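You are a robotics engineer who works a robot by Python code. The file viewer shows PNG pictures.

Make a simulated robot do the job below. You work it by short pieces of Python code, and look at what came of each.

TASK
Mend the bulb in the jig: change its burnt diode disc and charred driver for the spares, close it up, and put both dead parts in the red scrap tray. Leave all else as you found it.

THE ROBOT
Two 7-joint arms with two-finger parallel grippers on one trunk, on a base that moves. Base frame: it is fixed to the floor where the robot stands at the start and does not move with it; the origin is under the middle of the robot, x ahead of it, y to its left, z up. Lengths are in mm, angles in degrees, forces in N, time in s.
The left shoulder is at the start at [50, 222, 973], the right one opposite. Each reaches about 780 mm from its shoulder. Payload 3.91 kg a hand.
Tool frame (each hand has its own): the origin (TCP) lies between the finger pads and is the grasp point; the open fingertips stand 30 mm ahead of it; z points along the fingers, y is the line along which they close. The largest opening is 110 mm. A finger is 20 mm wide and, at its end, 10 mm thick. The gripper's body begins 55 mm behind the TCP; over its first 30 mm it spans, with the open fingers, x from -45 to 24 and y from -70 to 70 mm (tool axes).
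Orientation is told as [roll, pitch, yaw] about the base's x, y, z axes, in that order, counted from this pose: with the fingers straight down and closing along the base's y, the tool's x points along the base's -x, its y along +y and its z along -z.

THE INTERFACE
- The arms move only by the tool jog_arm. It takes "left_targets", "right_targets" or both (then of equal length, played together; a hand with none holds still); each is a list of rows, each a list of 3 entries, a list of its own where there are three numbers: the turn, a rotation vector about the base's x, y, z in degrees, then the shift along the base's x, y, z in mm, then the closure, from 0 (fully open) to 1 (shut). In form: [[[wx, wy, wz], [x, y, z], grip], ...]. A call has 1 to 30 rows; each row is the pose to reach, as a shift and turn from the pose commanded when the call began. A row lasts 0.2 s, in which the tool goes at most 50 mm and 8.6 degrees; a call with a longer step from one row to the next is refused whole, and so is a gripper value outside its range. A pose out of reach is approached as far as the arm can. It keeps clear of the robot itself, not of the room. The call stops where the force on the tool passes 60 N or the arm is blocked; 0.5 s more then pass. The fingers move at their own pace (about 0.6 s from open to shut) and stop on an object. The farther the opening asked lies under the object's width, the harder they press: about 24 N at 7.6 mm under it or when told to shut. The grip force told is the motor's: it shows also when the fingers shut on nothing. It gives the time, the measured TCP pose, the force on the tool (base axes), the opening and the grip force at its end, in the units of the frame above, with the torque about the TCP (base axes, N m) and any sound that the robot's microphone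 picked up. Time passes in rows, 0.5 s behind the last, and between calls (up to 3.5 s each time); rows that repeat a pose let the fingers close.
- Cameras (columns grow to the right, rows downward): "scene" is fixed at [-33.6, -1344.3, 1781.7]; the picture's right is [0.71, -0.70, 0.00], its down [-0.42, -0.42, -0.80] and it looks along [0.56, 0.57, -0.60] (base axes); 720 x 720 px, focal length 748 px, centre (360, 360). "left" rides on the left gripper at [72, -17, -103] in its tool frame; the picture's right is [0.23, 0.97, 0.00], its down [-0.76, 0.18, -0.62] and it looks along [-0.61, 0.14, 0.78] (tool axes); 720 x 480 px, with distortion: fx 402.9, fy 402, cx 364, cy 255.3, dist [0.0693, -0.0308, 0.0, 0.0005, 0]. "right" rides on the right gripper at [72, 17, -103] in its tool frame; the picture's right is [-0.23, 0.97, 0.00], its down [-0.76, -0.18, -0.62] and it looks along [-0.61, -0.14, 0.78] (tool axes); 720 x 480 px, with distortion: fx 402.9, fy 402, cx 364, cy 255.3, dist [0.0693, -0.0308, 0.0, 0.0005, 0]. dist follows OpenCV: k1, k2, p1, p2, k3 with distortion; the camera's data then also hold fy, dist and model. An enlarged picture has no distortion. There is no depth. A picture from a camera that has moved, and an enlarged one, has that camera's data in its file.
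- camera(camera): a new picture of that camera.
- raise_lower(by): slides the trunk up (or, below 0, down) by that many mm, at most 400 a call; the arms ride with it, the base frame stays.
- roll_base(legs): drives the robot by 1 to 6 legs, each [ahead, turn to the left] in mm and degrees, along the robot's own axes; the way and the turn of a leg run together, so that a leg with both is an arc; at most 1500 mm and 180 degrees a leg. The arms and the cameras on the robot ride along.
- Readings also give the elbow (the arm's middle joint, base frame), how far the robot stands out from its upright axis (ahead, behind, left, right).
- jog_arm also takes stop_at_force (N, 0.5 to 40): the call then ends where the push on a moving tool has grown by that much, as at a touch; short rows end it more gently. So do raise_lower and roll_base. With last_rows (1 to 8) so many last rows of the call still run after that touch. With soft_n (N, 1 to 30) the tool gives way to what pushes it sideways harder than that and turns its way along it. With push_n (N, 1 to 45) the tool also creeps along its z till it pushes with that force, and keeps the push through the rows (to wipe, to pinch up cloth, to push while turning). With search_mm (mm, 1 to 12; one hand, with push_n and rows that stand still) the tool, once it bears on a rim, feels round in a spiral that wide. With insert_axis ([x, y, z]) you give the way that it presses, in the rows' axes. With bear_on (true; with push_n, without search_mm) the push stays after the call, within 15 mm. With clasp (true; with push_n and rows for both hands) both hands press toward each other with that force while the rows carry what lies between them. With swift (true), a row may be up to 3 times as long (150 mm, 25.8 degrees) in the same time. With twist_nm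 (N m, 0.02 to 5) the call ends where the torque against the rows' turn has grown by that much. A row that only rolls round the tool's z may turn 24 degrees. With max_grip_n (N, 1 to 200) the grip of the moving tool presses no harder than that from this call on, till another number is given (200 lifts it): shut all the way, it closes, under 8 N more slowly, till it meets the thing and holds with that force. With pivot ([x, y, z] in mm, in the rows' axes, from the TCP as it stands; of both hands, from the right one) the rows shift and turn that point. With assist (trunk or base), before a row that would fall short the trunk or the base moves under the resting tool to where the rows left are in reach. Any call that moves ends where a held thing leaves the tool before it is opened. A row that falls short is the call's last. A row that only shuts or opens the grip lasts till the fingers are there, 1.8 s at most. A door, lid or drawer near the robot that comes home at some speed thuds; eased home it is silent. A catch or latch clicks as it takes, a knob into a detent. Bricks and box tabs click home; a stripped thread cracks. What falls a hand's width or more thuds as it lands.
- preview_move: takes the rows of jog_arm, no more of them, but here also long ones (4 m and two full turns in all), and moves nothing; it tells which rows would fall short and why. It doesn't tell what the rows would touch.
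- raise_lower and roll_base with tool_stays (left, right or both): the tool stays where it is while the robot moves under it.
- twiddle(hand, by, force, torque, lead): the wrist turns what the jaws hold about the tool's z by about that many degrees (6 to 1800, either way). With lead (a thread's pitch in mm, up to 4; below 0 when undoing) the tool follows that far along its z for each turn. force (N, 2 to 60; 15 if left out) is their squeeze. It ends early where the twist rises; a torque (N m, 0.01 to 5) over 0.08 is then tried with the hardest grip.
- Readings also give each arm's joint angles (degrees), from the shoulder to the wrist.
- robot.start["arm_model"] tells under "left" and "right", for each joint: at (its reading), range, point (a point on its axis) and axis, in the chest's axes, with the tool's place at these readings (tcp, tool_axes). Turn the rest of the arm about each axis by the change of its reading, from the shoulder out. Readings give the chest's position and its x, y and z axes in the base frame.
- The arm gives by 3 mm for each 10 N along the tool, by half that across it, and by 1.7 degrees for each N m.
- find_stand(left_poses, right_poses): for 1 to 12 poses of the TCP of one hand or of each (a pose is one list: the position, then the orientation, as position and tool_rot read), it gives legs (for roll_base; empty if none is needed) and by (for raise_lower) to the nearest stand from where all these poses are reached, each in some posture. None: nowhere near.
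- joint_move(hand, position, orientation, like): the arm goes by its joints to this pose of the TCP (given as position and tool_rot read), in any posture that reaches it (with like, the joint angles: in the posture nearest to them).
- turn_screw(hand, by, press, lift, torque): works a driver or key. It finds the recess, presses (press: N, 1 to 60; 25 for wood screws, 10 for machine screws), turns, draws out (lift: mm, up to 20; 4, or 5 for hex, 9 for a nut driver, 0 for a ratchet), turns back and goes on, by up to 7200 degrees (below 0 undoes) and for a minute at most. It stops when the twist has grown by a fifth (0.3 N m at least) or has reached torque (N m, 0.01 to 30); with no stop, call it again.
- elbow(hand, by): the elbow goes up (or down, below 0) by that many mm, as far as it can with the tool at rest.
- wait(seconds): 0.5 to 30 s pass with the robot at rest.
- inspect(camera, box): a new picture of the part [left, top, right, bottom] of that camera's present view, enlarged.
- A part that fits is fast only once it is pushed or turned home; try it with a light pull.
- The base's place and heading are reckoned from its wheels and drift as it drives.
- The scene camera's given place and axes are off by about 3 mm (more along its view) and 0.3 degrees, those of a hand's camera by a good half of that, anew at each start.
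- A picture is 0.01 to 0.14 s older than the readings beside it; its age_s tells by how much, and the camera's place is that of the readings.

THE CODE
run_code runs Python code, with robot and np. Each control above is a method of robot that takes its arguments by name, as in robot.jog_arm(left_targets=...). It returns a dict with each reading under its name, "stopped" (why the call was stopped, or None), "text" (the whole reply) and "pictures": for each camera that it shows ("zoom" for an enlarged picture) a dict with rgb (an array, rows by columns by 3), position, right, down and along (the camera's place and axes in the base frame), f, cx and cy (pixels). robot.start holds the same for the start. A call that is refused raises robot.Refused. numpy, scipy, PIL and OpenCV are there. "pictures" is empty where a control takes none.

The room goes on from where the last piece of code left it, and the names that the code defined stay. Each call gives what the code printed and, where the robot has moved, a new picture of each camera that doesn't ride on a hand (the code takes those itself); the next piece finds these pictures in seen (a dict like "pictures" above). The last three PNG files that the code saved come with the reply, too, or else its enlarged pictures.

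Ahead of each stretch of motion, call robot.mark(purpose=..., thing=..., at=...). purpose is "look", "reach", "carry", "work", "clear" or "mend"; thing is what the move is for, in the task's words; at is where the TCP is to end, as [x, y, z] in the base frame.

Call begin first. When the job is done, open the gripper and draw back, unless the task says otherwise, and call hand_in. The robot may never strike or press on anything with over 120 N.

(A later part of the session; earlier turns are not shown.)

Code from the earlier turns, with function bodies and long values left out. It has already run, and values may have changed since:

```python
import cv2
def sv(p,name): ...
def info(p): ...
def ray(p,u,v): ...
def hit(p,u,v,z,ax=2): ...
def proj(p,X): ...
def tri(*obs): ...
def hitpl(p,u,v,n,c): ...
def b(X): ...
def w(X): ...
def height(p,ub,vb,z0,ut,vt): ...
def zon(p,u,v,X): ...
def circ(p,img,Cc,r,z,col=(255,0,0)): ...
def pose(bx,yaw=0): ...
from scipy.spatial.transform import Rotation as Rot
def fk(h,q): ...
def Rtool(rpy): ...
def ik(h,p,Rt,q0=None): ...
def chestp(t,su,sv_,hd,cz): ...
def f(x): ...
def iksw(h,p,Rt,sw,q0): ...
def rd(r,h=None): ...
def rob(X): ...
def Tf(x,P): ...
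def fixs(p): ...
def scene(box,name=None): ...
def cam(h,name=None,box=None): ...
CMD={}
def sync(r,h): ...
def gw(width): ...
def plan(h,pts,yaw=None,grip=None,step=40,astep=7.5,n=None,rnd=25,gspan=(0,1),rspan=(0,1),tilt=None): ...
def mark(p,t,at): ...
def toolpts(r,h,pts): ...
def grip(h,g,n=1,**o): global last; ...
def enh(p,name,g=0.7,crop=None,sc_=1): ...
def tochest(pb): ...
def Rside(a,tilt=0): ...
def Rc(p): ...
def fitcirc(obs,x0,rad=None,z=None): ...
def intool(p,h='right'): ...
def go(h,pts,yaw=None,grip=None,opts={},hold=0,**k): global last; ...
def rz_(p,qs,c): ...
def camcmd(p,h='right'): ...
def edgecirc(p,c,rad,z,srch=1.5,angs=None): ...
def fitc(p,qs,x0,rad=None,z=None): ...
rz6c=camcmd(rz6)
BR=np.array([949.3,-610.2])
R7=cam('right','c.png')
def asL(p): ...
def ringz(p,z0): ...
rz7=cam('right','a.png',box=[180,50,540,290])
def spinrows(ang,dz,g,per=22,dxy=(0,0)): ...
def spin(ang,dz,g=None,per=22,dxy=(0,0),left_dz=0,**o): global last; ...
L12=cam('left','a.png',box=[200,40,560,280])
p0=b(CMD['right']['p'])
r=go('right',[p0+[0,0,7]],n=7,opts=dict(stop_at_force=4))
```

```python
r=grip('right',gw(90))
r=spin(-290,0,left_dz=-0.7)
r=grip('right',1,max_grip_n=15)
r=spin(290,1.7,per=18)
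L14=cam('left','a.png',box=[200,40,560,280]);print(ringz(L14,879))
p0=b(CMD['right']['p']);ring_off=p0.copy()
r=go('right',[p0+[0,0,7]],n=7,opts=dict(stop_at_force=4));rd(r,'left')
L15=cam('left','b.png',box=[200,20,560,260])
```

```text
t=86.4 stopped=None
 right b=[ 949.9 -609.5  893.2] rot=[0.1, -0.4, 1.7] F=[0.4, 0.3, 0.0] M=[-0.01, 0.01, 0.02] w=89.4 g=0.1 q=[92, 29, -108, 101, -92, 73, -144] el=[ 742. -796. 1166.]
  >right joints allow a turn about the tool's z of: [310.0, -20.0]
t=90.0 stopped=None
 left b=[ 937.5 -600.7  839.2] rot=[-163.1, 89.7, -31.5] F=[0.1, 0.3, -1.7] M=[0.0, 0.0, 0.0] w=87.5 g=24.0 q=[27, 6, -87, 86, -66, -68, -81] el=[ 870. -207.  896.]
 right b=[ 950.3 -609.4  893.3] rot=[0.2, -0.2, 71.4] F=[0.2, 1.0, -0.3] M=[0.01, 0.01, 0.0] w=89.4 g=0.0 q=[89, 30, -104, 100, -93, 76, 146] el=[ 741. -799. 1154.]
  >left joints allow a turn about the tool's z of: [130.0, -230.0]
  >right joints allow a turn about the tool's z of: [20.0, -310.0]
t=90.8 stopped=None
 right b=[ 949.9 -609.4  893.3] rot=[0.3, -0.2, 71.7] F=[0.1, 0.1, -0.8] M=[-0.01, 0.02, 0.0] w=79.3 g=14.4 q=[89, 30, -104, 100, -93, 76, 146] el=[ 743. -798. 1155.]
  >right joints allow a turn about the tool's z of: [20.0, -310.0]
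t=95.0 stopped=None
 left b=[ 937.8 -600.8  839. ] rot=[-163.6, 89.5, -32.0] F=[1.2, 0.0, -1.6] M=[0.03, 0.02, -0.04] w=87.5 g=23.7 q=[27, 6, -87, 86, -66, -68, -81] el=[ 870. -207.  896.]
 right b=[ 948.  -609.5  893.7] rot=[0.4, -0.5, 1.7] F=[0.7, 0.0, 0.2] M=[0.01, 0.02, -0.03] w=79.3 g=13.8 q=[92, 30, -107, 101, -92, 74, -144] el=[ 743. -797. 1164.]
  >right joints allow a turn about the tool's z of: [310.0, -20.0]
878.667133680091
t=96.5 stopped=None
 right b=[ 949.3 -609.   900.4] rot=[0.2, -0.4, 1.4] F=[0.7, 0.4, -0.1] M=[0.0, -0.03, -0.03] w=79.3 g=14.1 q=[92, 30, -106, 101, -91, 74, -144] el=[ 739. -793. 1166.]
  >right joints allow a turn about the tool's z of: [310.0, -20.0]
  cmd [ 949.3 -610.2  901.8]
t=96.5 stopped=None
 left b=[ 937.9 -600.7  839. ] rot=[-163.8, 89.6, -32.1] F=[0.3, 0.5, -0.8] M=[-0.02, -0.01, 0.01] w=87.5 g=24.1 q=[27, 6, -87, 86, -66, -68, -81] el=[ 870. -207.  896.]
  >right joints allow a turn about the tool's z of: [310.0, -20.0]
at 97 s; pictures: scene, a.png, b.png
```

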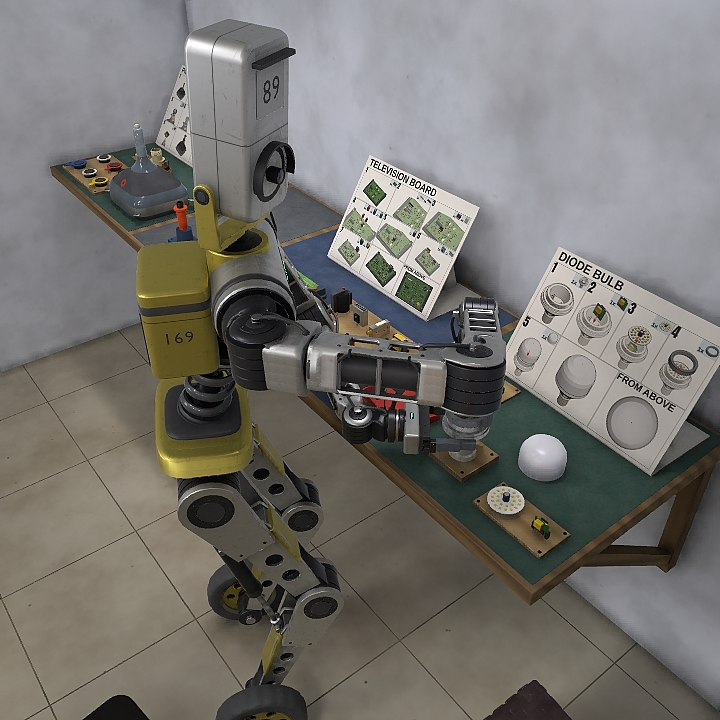

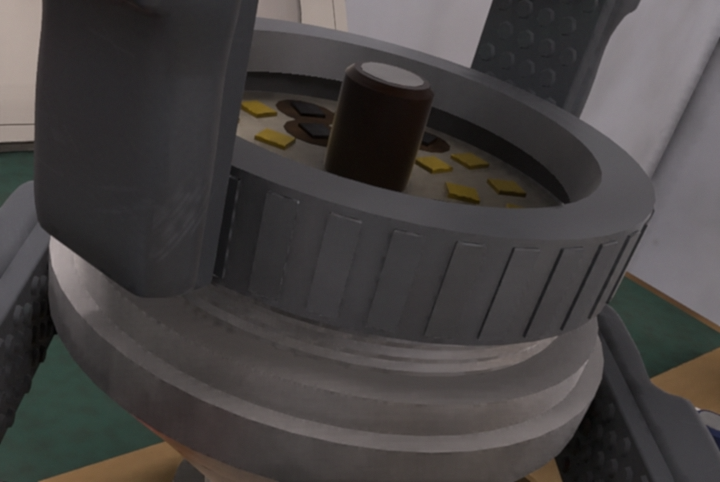

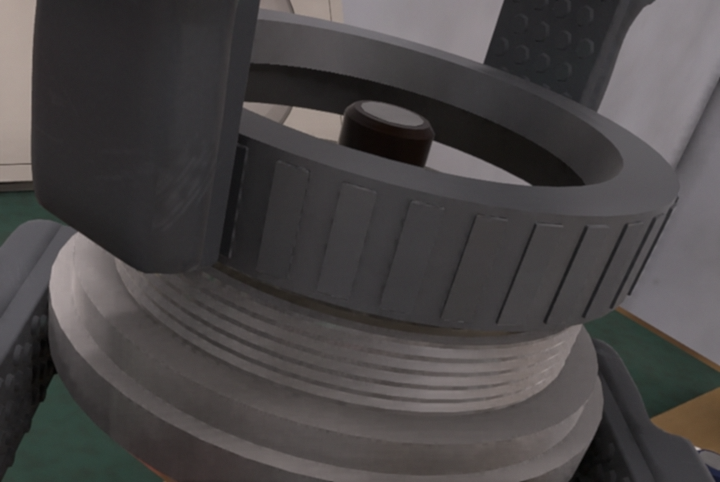

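```python
RP=np.array([1012.,-838.])
mark('carry','ring of the bulb',[*RP,791])
pts=[[*BR,940],[*RP,930],[*RP,799]]
rows,_=plan('right',pts,yaw=-40,rnd=30,step=35);t=robot.preview_move(right_targets=rows)['text'];print(t)
assert 'every row' in t
r=go('right',pts,yaw=-40,rnd=30,step=35)
r=go('right',[[*RP,785]],n=10,opts=dict(stop_at_force=3))
ring_down=b(CMD['right']['p'])
R9=cam('right','a.png'); discL=cam('left','b.png',box=[200,40,560,280])
```

```text
every row is in reach
t=100.2 stopped=None
 right b=[1010.9 -837.3  798.8] rot=[0.3, -0.4, -48.1] F=[-0.4, 1.4, -0.1] M=[0.0, -0.01, -0.01] w=79.3 g=14.6 q=[77, 26, -105, 44, -83, 67, -148] el=[ 745. -782. 1093.]
  >right joints allow a turn about the tool's z of: [320.0, -20.0]
  cmd [1012. -838.  799.]
t=102.4 stopped=stopped in row 8 (right hand): the force on the tool changed by as much as was asked; the commanded pose now lies on the row's line, as far along as the tool got
 right b=[1011.  -837.5  791.1] rot=[0.3, -0.4, -48.1] F=[0.7, 0.0, -0.2] M=[-0.02, 0.02, 0.04] w=79.3 g=14.0 q=[76, 25, -104, 41, -83, 67, -149] el=[ 751. -777. 1090.]
  >right joints allow a turn about the tool's z of: [320.0, -20.0]
  >stopped in row 8 (right hand): the force on the tool changed by as much as was asked; the commanded pose now lies on the row's line, as far along as the tool got
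  cmd [1012.  -838.   791.1]
at 102 s; pictures: scene, a.png, b.png
```

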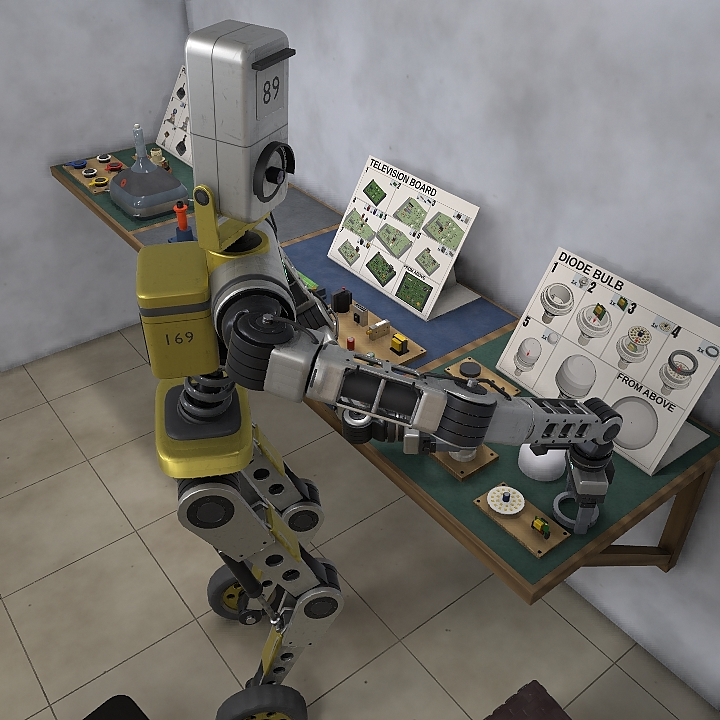

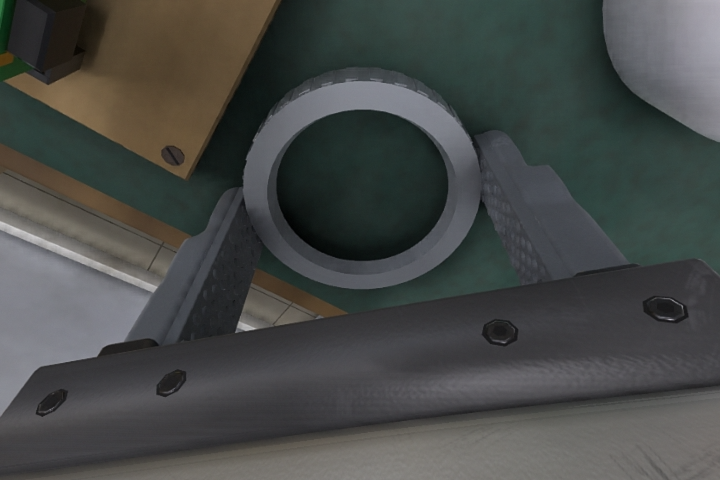

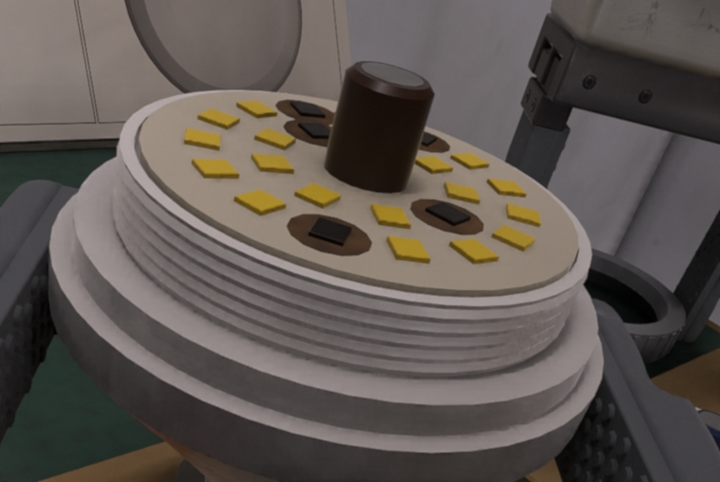

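```python
ring_ref=cam('right',box=[180,50,540,290])
mark('clear','ring of the bulb',[*RP,900])
r=grip('right',gw(90))
mark('reach','burnt diode disc',[*BR,899.5])
r=go('right',[[*RP,935],[*BR,940],[*BR,918]],yaw=-120,grip=gw(30),gspan=(0.25,0.7),rspan=(0.15,0.95),rnd=50,step=40)
rz8=cam('right','a.png',box=[200,40,530,260]);L16=cam('left','b.png',box=[200,0,560,240])
```

```text
t=103.0 stopped=None
 right b=[1013.  -838.4  790.1] rot=[0.2, -0.3, -48.2] F=[-0.3, -0.1, 0.5] M=[-0.03, 0.02, -0.03] w=90.3 g=0.1 q=[76, 25, -104, 41, -83, 67, -149] el=[ 753. -774. 1090.]
  >right joints allow a turn about the tool's z of: [320.0, -20.0]
t=107.5 stopped=None
 right b=[ 948.7 -609.2  916.9] rot=[0.1, -0.2, -128.3] F=[0.6, 0.8, -0.4] M=[0.0, -0.01, -0.03] w=30.0 g=0.0 q=[96, 29, -107, 102, -88, 75, -14] el=[ 741. -798. 1182.]
  >right joints allow a turn about the tool's z of: [200.0, -150.0]
  cmd [ 949.3 -610.2  918. ]
at 108 s; pictures: scene, a.png, b.png
```

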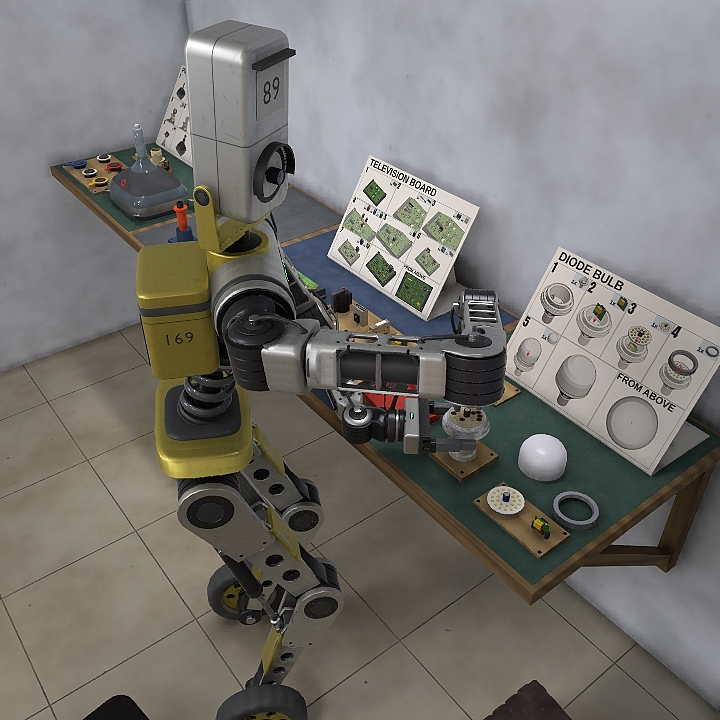

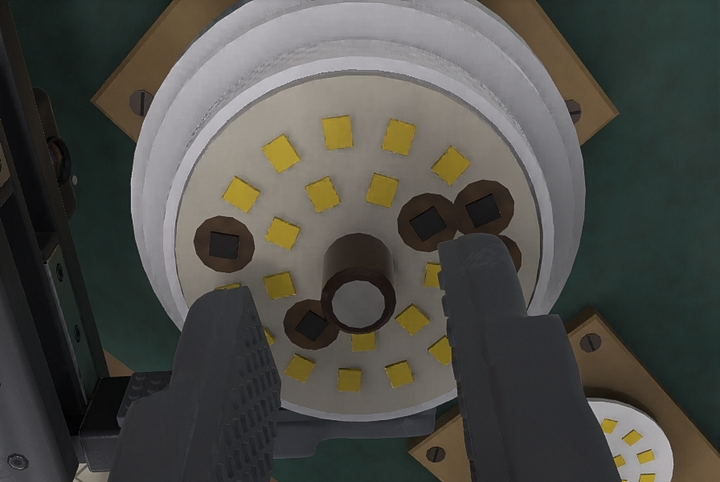

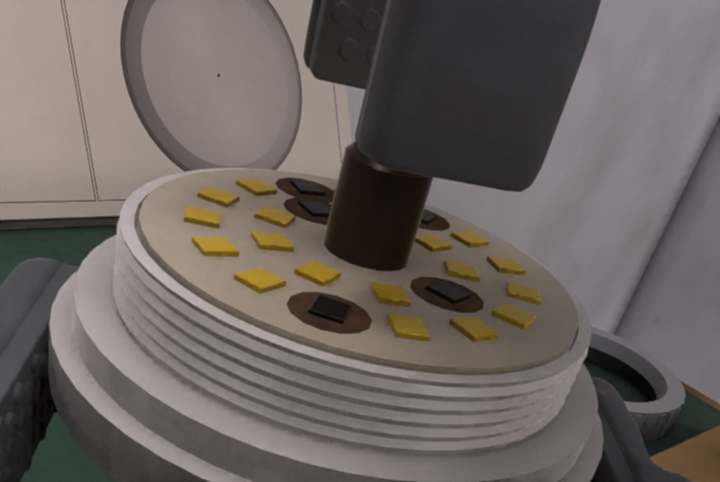

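```python
rz8=cam('right',box=[200,40,530,260]);p=camcmd(rz8)
def leds(p,z,c,rmax=32):
    im=p['rgb'].astype(int);m=((im[...,0]-im[...,2]>55)&(im[...,1]-im[...,2]>45)&(im[...,1]>0.72*im[...,0])&(im[...,2]<0.42*im[...,0])).astype(np.uint8)
    m=cv2.morphologyEx(m,cv2.MORPH_OPEN,np.ones((3,3)))
    n,lab,st,cen=cv2.connectedComponentsWithStats(m);out=[]
    for i in range(1,n):
        P=b(hit(p,*cen[i],z));d=P[:2]-c
        a1=np.linalg.norm(np.cross(hit(p,cen[i][0]+1,cen[i][1],z)-w(P),hit(p,cen[i][0],cen[i][1]+1,z)-w(P)))*st[i,4]
        if np.linalg.norm(d)<rmax and a1>5: out.append((P[0],P[1],np.linalg.norm(d),np.degrees(np.arctan2(d[1],d[0])),a1,*cen[i]))
    return np.array(sorted(out,key=lambda x:(round(x[2]/20),x[2]>19,x[3])))
print(leds(p,866.5,BR))
print(b(hit(p,359,304,881.5)),b(p['position']),b(rz8['position']))
d8=[(175,250),(205,150),(270,93),(360,75),(450,93),(515,155),(541,250),(360,415),(420,406),(300,406)]
print(fitc(p,d8,[949,-610,34],z=866.5))
```

```text
[[ 938.77 -623.25   16.77 -128.89   15.06  363.36  341.72]
 [ 949.17 -626.11   15.91  -90.46   21.95  412.13  319.41]
 [ 958.14 -621.4    14.27  -51.72   10.2   431.58  274.58]
 [ 962.24 -602.8    14.91   29.76   22.63  381.65  190.01]
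 [ 954.05 -596.12   14.86   71.37   22.73  322.45  194.03]
 [ 943.52 -596.28   15.08  112.55   22.94  282.16  232.89]
 [ 935.5  -603.2    15.48  153.1    22.42  279.24  285.19]
 [ 925.03 -618.83   25.76 -160.43   20.75  299.25  368.09]
 [ 930.51 -627.81   25.75 -136.86   20.9   349.06  379.71]
 [ 939.04 -633.81   25.74 -113.49   21.98  399.42  373.71]
 [ 948.82 -635.51   25.31  -91.1    16.65  441.45  350.72]
 [ 973.98 -607.73   24.8     5.72   22.66  450.35  165.22]
 [ 970.63 -597.82   24.66   30.12   22.69  398.42  136.52]
 [ 963.53 -590.1    24.62   54.7    22.45  337.27  131.92]
 [ 953.88 -586.01   24.62   79.28   23.02  280.77  153.14]
 [ 943.41 -586.13   24.78  103.76   23.18  240.61  193.96]]
[ 949.32 -610.69  881.5 ] [1000.02 -556.35 1021.  ] [ 999.14 -553.44 1020.6 ]
(array([ 949.23, -610.58,  866.5 ,   34.23]), np.float64(0.07))
at 108 s; pictures: 150_zoom.png
```

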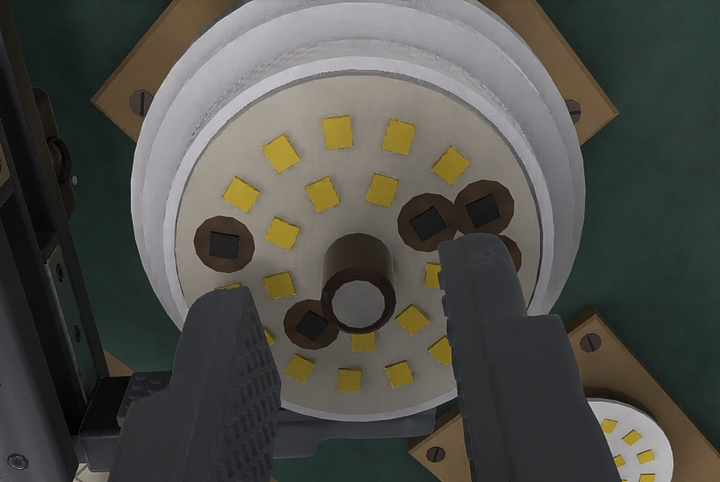

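```python
BR=np.array([949.3,-610.5])
r=go('right',[[*BR,899.5]],step=15,n=3)
r=grip('right',1,max_grip_n=15)
olddisc_ref=cam('right','c.png',box=[200,60,530,280])
mark('carry','burnt diode disc',[960,-387,797])
r=go('right',[[*BR,915]],n=6,opts=dict(stop_at_force=15));rd(r,'left')
rz9=cam('right','a.png',box=[200,60,530,280]);L17=cam('left','b.png',box=[200,0,560,240])
```

```text
t=108.4 stopped=None
 right b=[ 948.3 -610.5  898.3] rot=[0.1, -0.2, -128.3] F=[-0.5, -0.5, 0.1] M=[0.02, -0.01, -0.02] w=30.0 g=0.0 q=[94, 29, -108, 101, -90, 73, -14] el=[ 741. -795. 1175.]
  >right joints allow a turn about the tool's z of: [180.0, -150.0]
  cmd [ 949.3 -610.5  899.5]
t=109.5 stopped=None
 right b=[ 947.9 -610.1  898.3] rot=[0.1, -0.3, -128.2] F=[0.0, -0.1, -0.5] M=[0.0, -0.01, -0.03] w=11.9 g=14.5 q=[94, 29, -108, 101, -90, 73, -14] el=[ 741. -795. 1175.]
  >right joints allow a turn about the tool's z of: [180.0, -150.0]
t=111.1 stopped=None
 right b=[ 949.  -609.7  915.3] rot=[0.1, -0.3, -128.2] F=[-0.4, -0.5, -0.3] M=[-0.01, 0.05, 0.0] w=11.9 g=13.5 q=[95, 29, -107, 101, -89, 75, -14] el=[ 744. -798. 1180.]
  >right joints allow a turn about the tool's z of: [200.0, -150.0]
  cmd [ 949.3 -610.5  915. ]
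t=111.1 stopped=None
 left b=[ 937.9 -600.1  838.6] rot=[-164.6, 89.5, -33.0] F=[-0.1, 0.3, -1.2] M=[0.04, 0.03, 0.02] w=87.5 g=23.9 q=[27, 7, -87, 86, -66, -68, -81] el=[ 871. -205.  901.]
  >right joints allow a turn about the tool's z of: [200.0, -150.0]
at 111 s; pictures: scene, c.png, a.png, b.png
```

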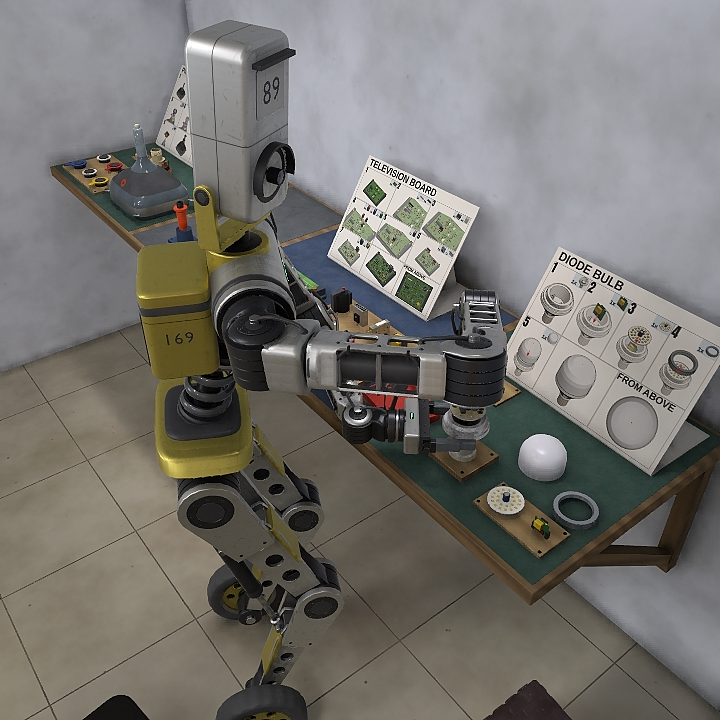

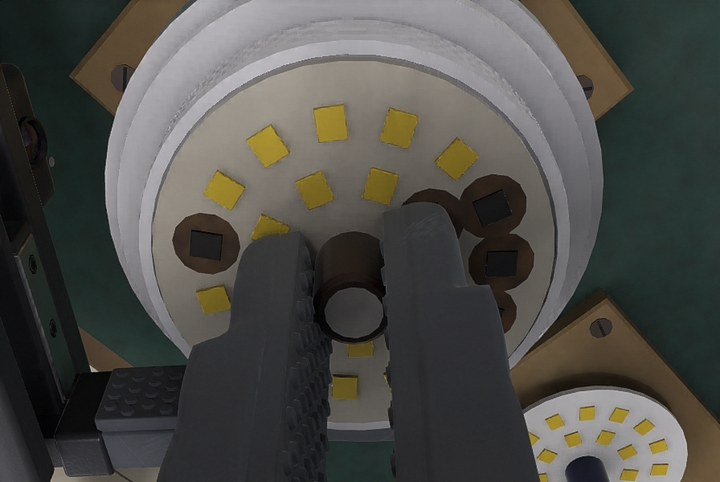

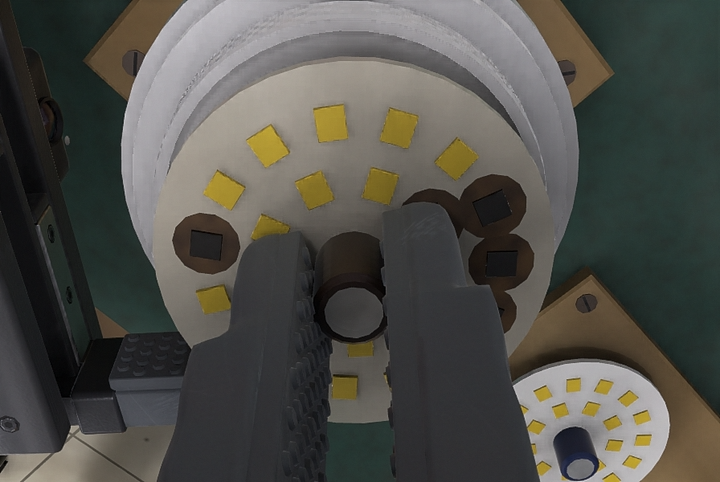

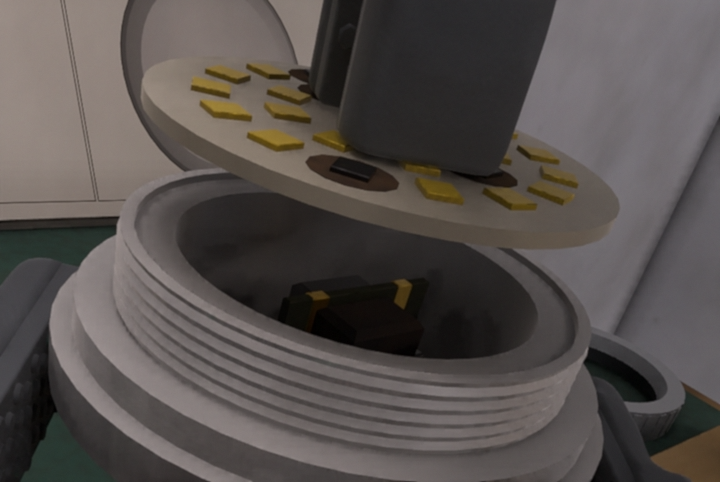

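```python
TD=np.array([962.,-388.])
pts=[[BR[0]+3,BR[1]+5,945],[985,-480,945],[*TD,935],[*TD,880]]
rows,_=plan('right',pts,yaw=-170,rnd=40,step=35);t=robot.preview_move(right_targets=rows)['text'];print(t)
assert 'every row' in t
r=go('right',pts,yaw=-170,rnd=40,step=35);rd(r,'left')
R10=cam('right','a.png');drvL=cam('left',box=[280,80,480,213]);enh(drvL,'b.png',0.6)
```

```text
every row is in reach
t=114.0 stopped=None
 right b=[ 962.  -387.4  878.5] rot=[0.1, -0.4, -178.0] F=[-0.2, 0.0, -0.9] M=[0.01, 0.0, -0.03] w=11.9 g=14.3 q=[91, -8, -109, 86, -87, 71, 58] el=[ 841. -636. 1163.]
  >right joints allow a turn about the tool's z of: [110.0, -230.0]
  cmd [ 962. -388.  880.]
t=114.0 stopped=None
 left b=[ 937.9 -600.1  838.6] rot=[-165.9, 89.6, -34.2] F=[0.1, 0.3, -0.9] M=[-0.01, 0.02, -0.02] w=87.5 g=23.6 q=[27, 6, -87, 86, -66, -68, -81] el=[ 871. -205.  901.]
  >right joints allow a turn about the tool's z of: [110.0, -230.0]
at 114 s; pictures: scene, a.png, b.png
```

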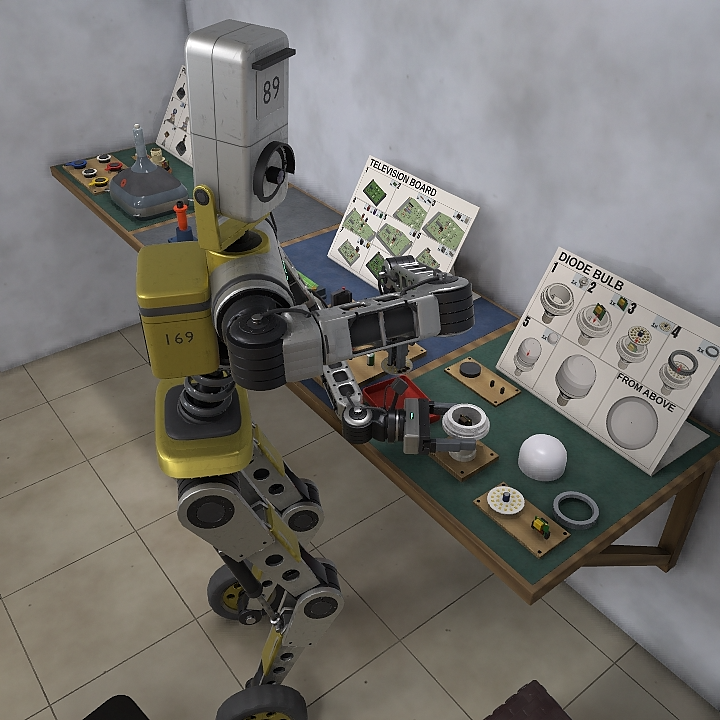

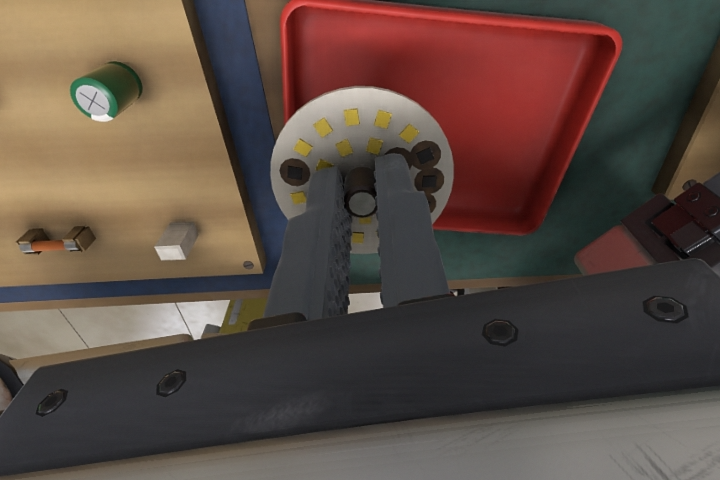

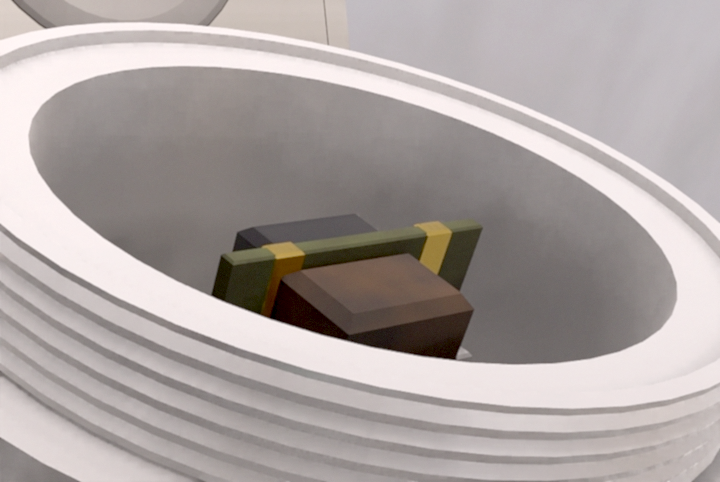

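```python
for q in [(287,3),(617,31),(538,232),(283,120),(450,10),(440,229)]: print(b(hit(R10,*q,777)))
drvS=scene([435,390,495,450]);enh(drvS,'b.png',0.7)
TD=np.array([960.,-391.])
r=go('right',[[*TD,806]],step=25)
r=go('right',[[*TD,792]],n=10,opts=dict(stop_at_force=3))
R11=cam('right','a.png')
```

```text
[1012.77 -359.49  777.  ]
[ 993.58 -503.15  777.  ]
[ 885.11 -493.33  777.  ]
[ 963.43 -348.52  777.  ]
[1006.49 -429.2   777.  ]
[ 890.89 -433.13  777.  ]
t=115.4 stopped=None
 right b=[ 959.4 -389.2  805.6] rot=[0.2, -0.3, -178.0] F=[-0.8, -0.2, -0.3] M=[-0.02, 0.01, -0.01] w=11.9 g=13.9 q=[83, -10, -116, 80, -93, 65, 57] el=[ 841. -626. 1120.]
  >right joints allow a turn about the tool's z of: [110.0, -230.0]
  cmd [ 960. -391.  806.]
t=117.6 stopped=stopped in row 9 (right hand): the force on the tool changed by as much as was asked; the commanded pose now lies on the row's line, as far along as the tool got
 right b=[ 960.9 -390.7  795.6] rot=[0.2, -0.3, -178.0] F=[-0.1, 0.1, 1.0] M=[0.04, -0.04, 0.02] w=11.9 g=14.0 q=[82, -10, -116, 79, -94, 64, 57] el=[ 843. -620. 1112.]
  >right joints allow a turn about the tool's z of: [110.0, -230.0]
  >stopped in row 9 (right hand): the force on the tool changed by as much as was asked; the commanded pose now lies on the row's line, as far along as the tool got
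  cmd [ 960.  -391.   795.6]
at 118 s; pictures: scene, b.png, a.png
```

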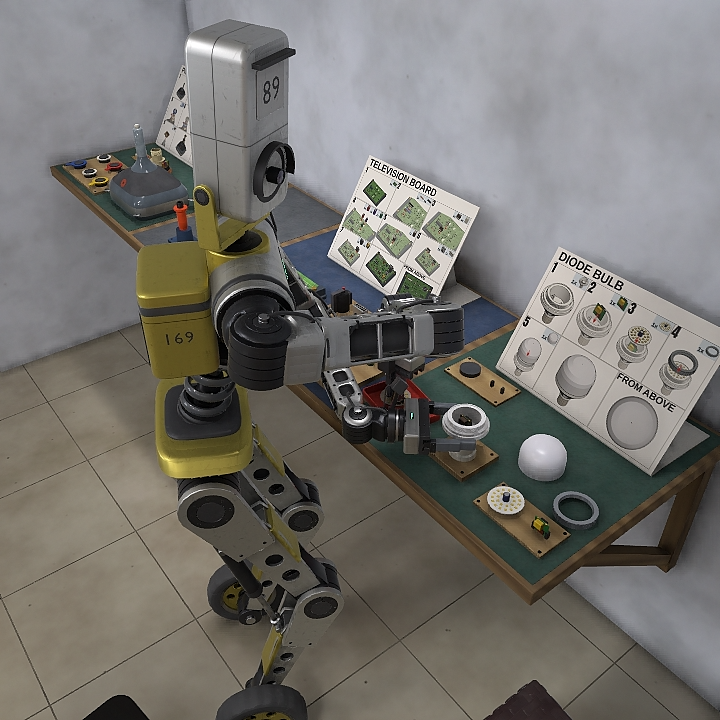

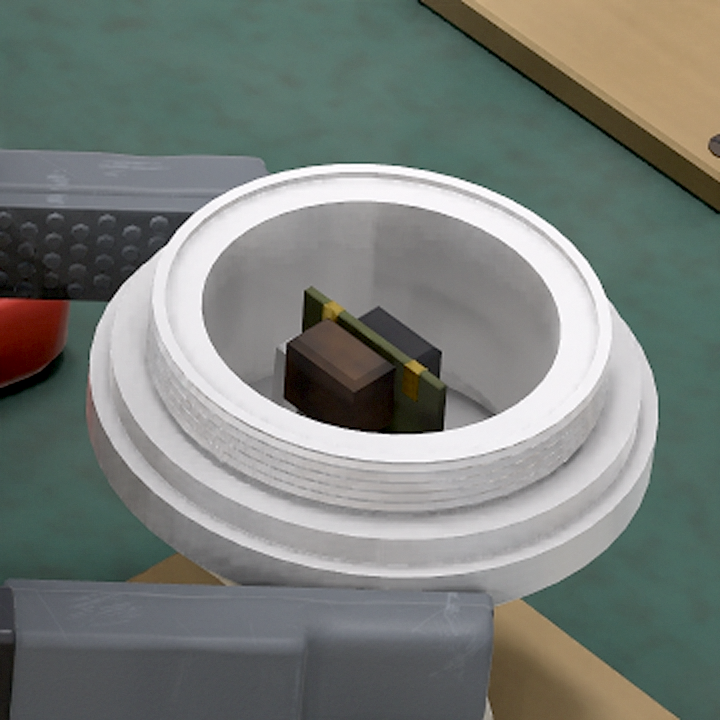

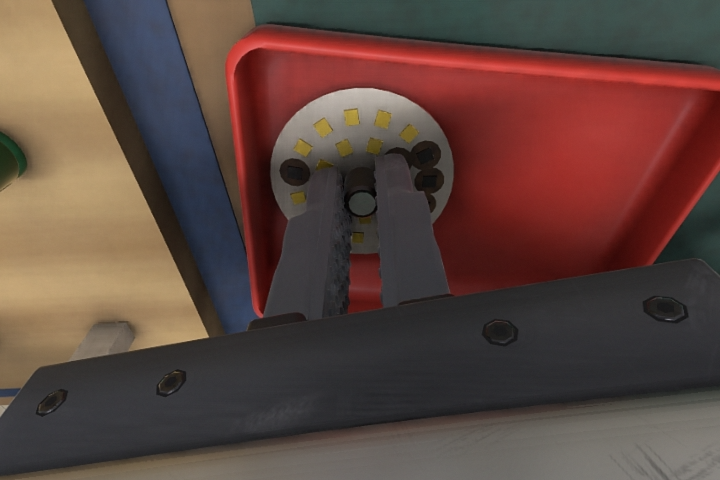

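```python
cav=[(202,302),(230,243),(290,209),(370,201),(460,218),(530,265),(561,330),(535,392),(470,427),(390,434),(300,416),(230,368)]
fc=fitc(drvS,cav,[949,-610,28],z=862.2);print(fc)
cS=w([*fc[0][:2],0]);zt_=zon(drvS,374.5,336.5,cS);print(zt_)
for z in(857,858,859):
    e1,e2=b(hit(drvS,308,289,z)),b(hit(drvS,442,386,z));print(z,e1,e2,np.linalg.norm(e1-e2),np.degrees(np.arctan2(*(e1-e2)[1::-1])))
pL=asL(drvL);pL['position']=pL['position']-w([2.0,-3.45,2.5])
for a_,b_ in [((308,289),(228,259)),((442,386),(478,222)),((285,347),(350,334)),((354,393),(472,310)),((378,306),(238,232)),((441,352),(356,215))]:
    X,e=tri((drvS,*a_),(pL,*b_));print(b(X),round(e[0],2))
mark('clear','burnt diode disc',[*TD,900])
r=grip('right',gw(28))
mark('reach','charred driver',[*BR,876])
r=go('right',[[*TD,935],[980,-500,945],[*BR,935],[*BR,912]],yaw=-90,rspan=(0.25,0.95),rnd=45,step=40)
rz10=cam('right',box=[240,60,480,220]);enh(rz10,'a.png',0.7)
```

```text
(array([ 951.32, -608.75,  862.2 ,   28.14]), np.float64(0.14))
(np.float64(857.8145074589426), np.float64(0.7552226934482719))
857 [ 951.19 -592.85  857.  ] [ 951.65 -622.5   857.  ] 29.660116259295446 90.88862656364789
858 [ 950.32 -593.64  858.  ] [ 950.78 -623.27  858.  ] 29.62825069094475 90.88862656364805
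859 [ 949.44 -594.43  859.  ] [ 949.9  -624.03  859.  ] 29.596385122593826 90.8886265636482
[ 949.35 -594.51  859.08] 0.02
[ 949.42 -624.41  859.39] 0.11
[ 939.35 -600.22  856.56] 0.27
[ 939.81 -615.06  856.66] 0.05
[ 957.32 -602.39  856.73] 0.02
[ 957.25 -616.58  856.97] 0.01
t=118.2 stopped=None
 right b=[ 960.9 -390.7  795.6] rot=[0.1, -0.3, -178.3] F=[0.5, 0.2, 0.1] M=[-0.05, -0.01, 0.01] w=27.7 g=0.1 q=[82, -10, -116, 79, -94, 64, 57] el=[ 843. -621. 1112.]
  >right joints allow a turn about the tool's z of: [110.0, -230.0]
t=123.1 stopped=None
 right b=[ 947.8 -611.1  912. ] rot=[0.2, -0.2, -98.4] F=[1.0, 0.2, 0.1] M=[-0.01, 0.02, -0.04] w=27.7 g=0.0 q=[95, 29, -107, 101, -89, 74, -44] el=[ 739. -797. 1180.]
  >right joints allow a turn about the tool's z of: [210.0, -120.0]
  cmd [ 949.3 -610.5  912. ]
at 123 s; pictures: scene, a.png
```

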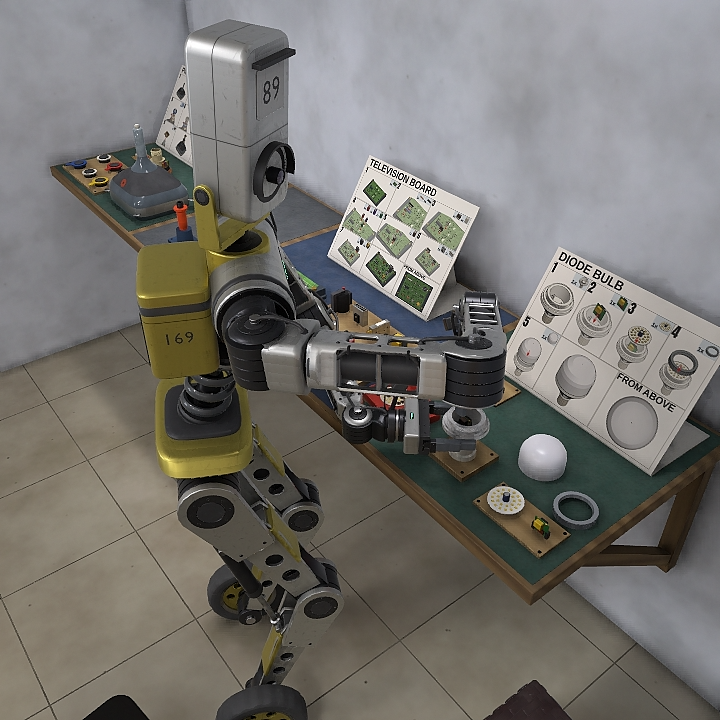

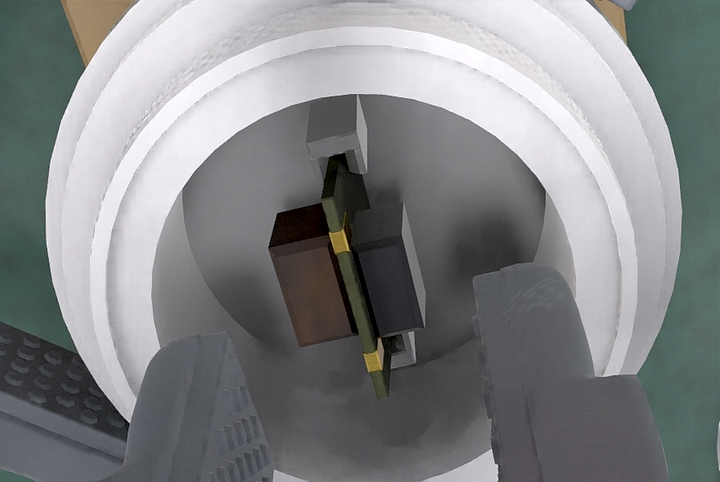

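```python
rz10=cam('right',box=[240,60,480,220]);p=camcmd(rz10);rz10c=p
e=edgecirc(p,BR,28.2,864,1.5,np.arange(-10,200,5));print(fitc(p,e,[949,-610,28],z=864),fitc(p,e,[949,-610,864],rad=28.1))
rz11=cam('right',box=[290,85,420,205]);enh(rz11,'a.png',0.5);rz11c=camcmd(rz11)
for q in [(327.5,198),(382.5,398)]: print(b(hit(p,*q,861)))
for q in [(268.5,248),(301,346),(402,241),(424,328)]: print(b(hit(p,*q,858.5)))
print(rz11['rgb'].shape)
```

```text
(array([ 948.48, -609.8 ,  864.  ,   28.46]), np.float64(0.03)) (array([ 948.71, -608.9 ,  865.91,   28.1 ]), np.float64(0.03))
[ 947.29 -594.62  861.  ]
[ 947.66 -624.95  861.  ]
[ 937.51 -600.38  858.5 ]
[ 937.94 -615.49  858.5 ]
[ 955.25 -603.51  858.5 ]
[ 955.55 -616.72  858.5 ]
(482, 720, 3)
at 123 s; pictures: a.png
```

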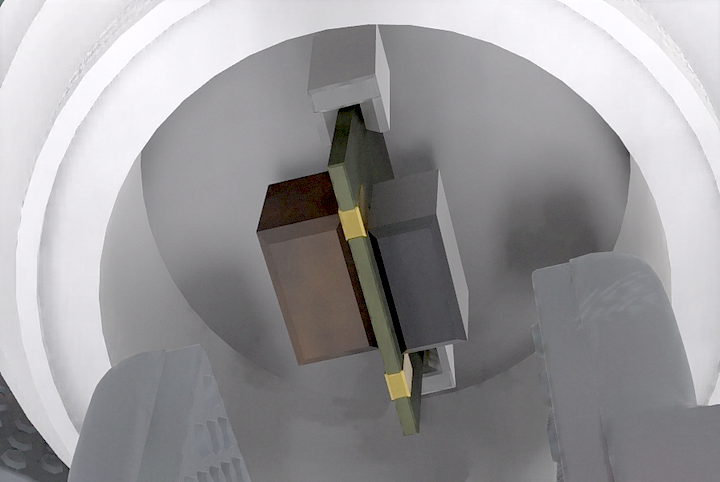

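```python
DP=np.array([946.9,-609.8])
r=go('right',[[*DP,898]],yaw=-89.3,grip=gw(24),n=3)
r=go('right',[[*DP,877]],n=6,opts=dict(stop_at_force=4))
rz12=cam('right',box=[240,100,480,260]);enh(rz12,'a.png',0.6)
if not r['stopped']:
    r=grip('right',1,max_grip_n=20);rd(r,'left')
rz13=cam('right',box=[240,100,480,260]);enh(rz13,'b.png',0.6);L18=cam('left','c.png',box=[200,0,560,240])
```

```text
t=124.2 stopped=None
 right b=[ 946.8 -608.6  899.4] rot=[0.2, -0.1, -97.5] F=[0.8, 0.9, 0.5] M=[0.01, 0.0, 0.02] w=24.7 g=0.1 q=[93, 29, -108, 102, -91, 73, -44] el=[ 741. -795. 1172.]
  >right joints allow a turn about the tool's z of: [210.0, -120.0]
  cmd [ 946.9 -609.8  898. ]
t=125.8 stopped=None
 right b=[ 946.3 -609.1  877.8] rot=[0.2, -0.1, -97.4] F=[-1.0, -0.6, -0.5] M=[0.03, 0.04, -0.01] w=24.7 g=0.0 q=[91, 29, -109, 101, -93, 71, -44] el=[ 741. -794. 1161.]
  >right joints allow a turn about the tool's z of: [210.0, -120.0]
  cmd [ 946.9 -609.8  877. ]
t=126.6 stopped=None
 right b=[ 947.4 -609.7  877.5] rot=[0.4, -0.1, -97.5] F=[1.5, -0.3, -1.4] M=[0.03, -0.06, -0.03] w=16.9 g=16.3 q=[91, 29, -109, 100, -93, 71, -44] el=[ 742. -792. 1161.]
  >right joints allow a turn about the tool's z of: [210.0, -120.0]
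t=126.6 stopped=None
 left b=[ 937.6 -600.1  838.6] rot=[-165.1, 89.6, -33.6] F=[-1.1, -0.7, 0.0] M=[0.0, 0.0, 0.04] w=87.5 g=24.4 q=[27, 6, -87, 86, -66, -68, -81] el=[ 871. -205.  901.]
  >right joints allow a turn about the tool's z of: [210.0, -120.0]
at 127 s; pictures: scene, a.png, b.png, c.png
```

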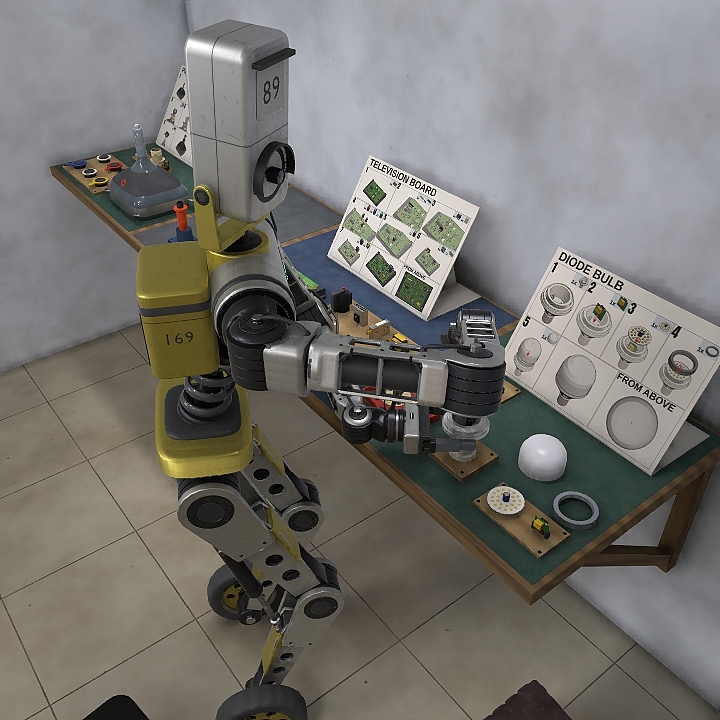

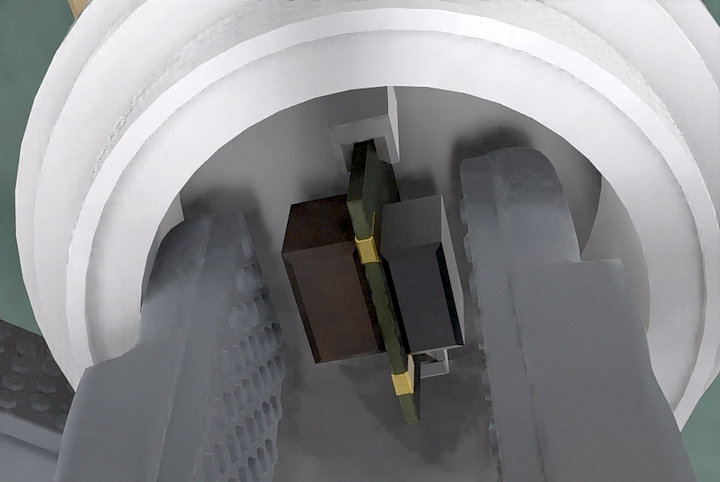

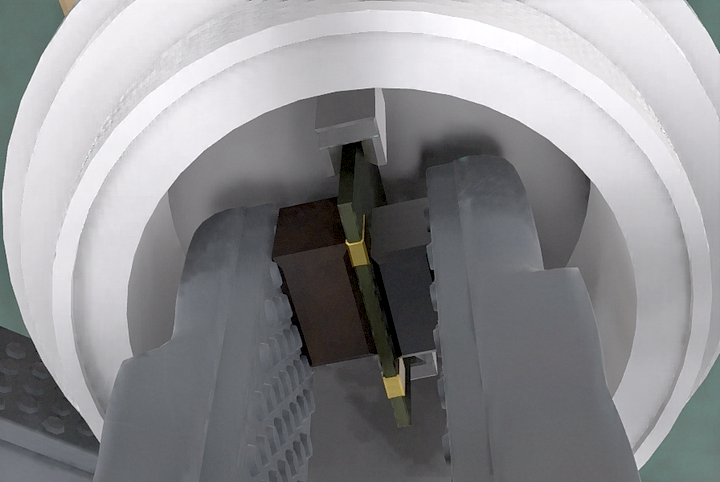

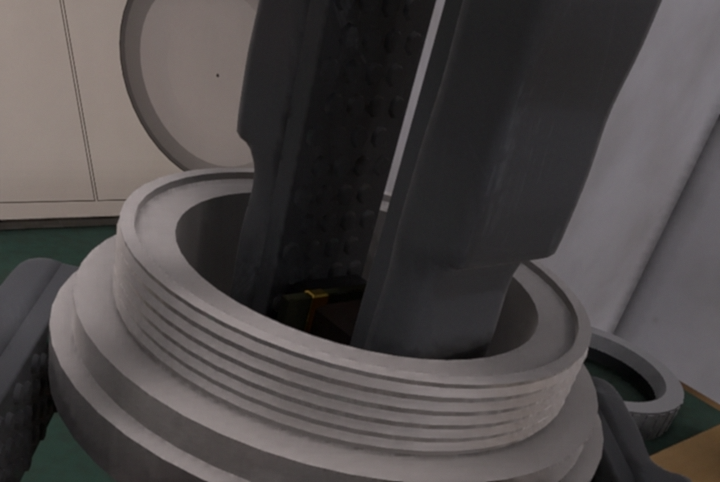

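```python
olddrv_seated=cam('right',box=[290,110,440,250])
mark('work','charred driver',[947.7,-609.8,900])
r=go('right',[[947.7,-609.8,900]],n=9,opts=dict(stop_at_force=20));rd(r,'left')
rz14=cam('right',box=[240,100,480,260]);enh(rz14,'a.png',0.6);L19=cam('left','b.png',box=[200,0,560,240])
olddrv_900=cam('right',box=[290,100,440,250]);enh(olddrv_900,'c.png',0.5)
```

```text
t=128.8 stopped=None
 right b=[ 947.  -609.4  899.9] rot=[0.4, -0.2, -97.5] F=[-1.0, 1.0, 0.1] M=[0.01, -0.03, 0.0] w=16.9 g=16.7 q=[93, 29, -108, 102, -91, 74, -44] el=[ 743. -797. 1171.]
  >right joints allow a turn about the tool's z of: [210.0, -120.0]
  cmd [ 947.7 -609.8  900. ]
t=128.8 stopped=None
 left b=[ 937.9 -600.1  838.7] rot=[-165.3, 89.5, -33.6] F=[-0.3, 0.5, -0.1] M=[-0.01, 0.01, 0.02] w=87.5 g=24.0 q=[27, 6, -87, 86, -66, -68, -81] el=[ 871. -205.  901.]
  >right joints allow a turn about the tool's z of: [210.0, -120.0]
at 129 s; pictures: scene, a.png, b.png, c.png
```

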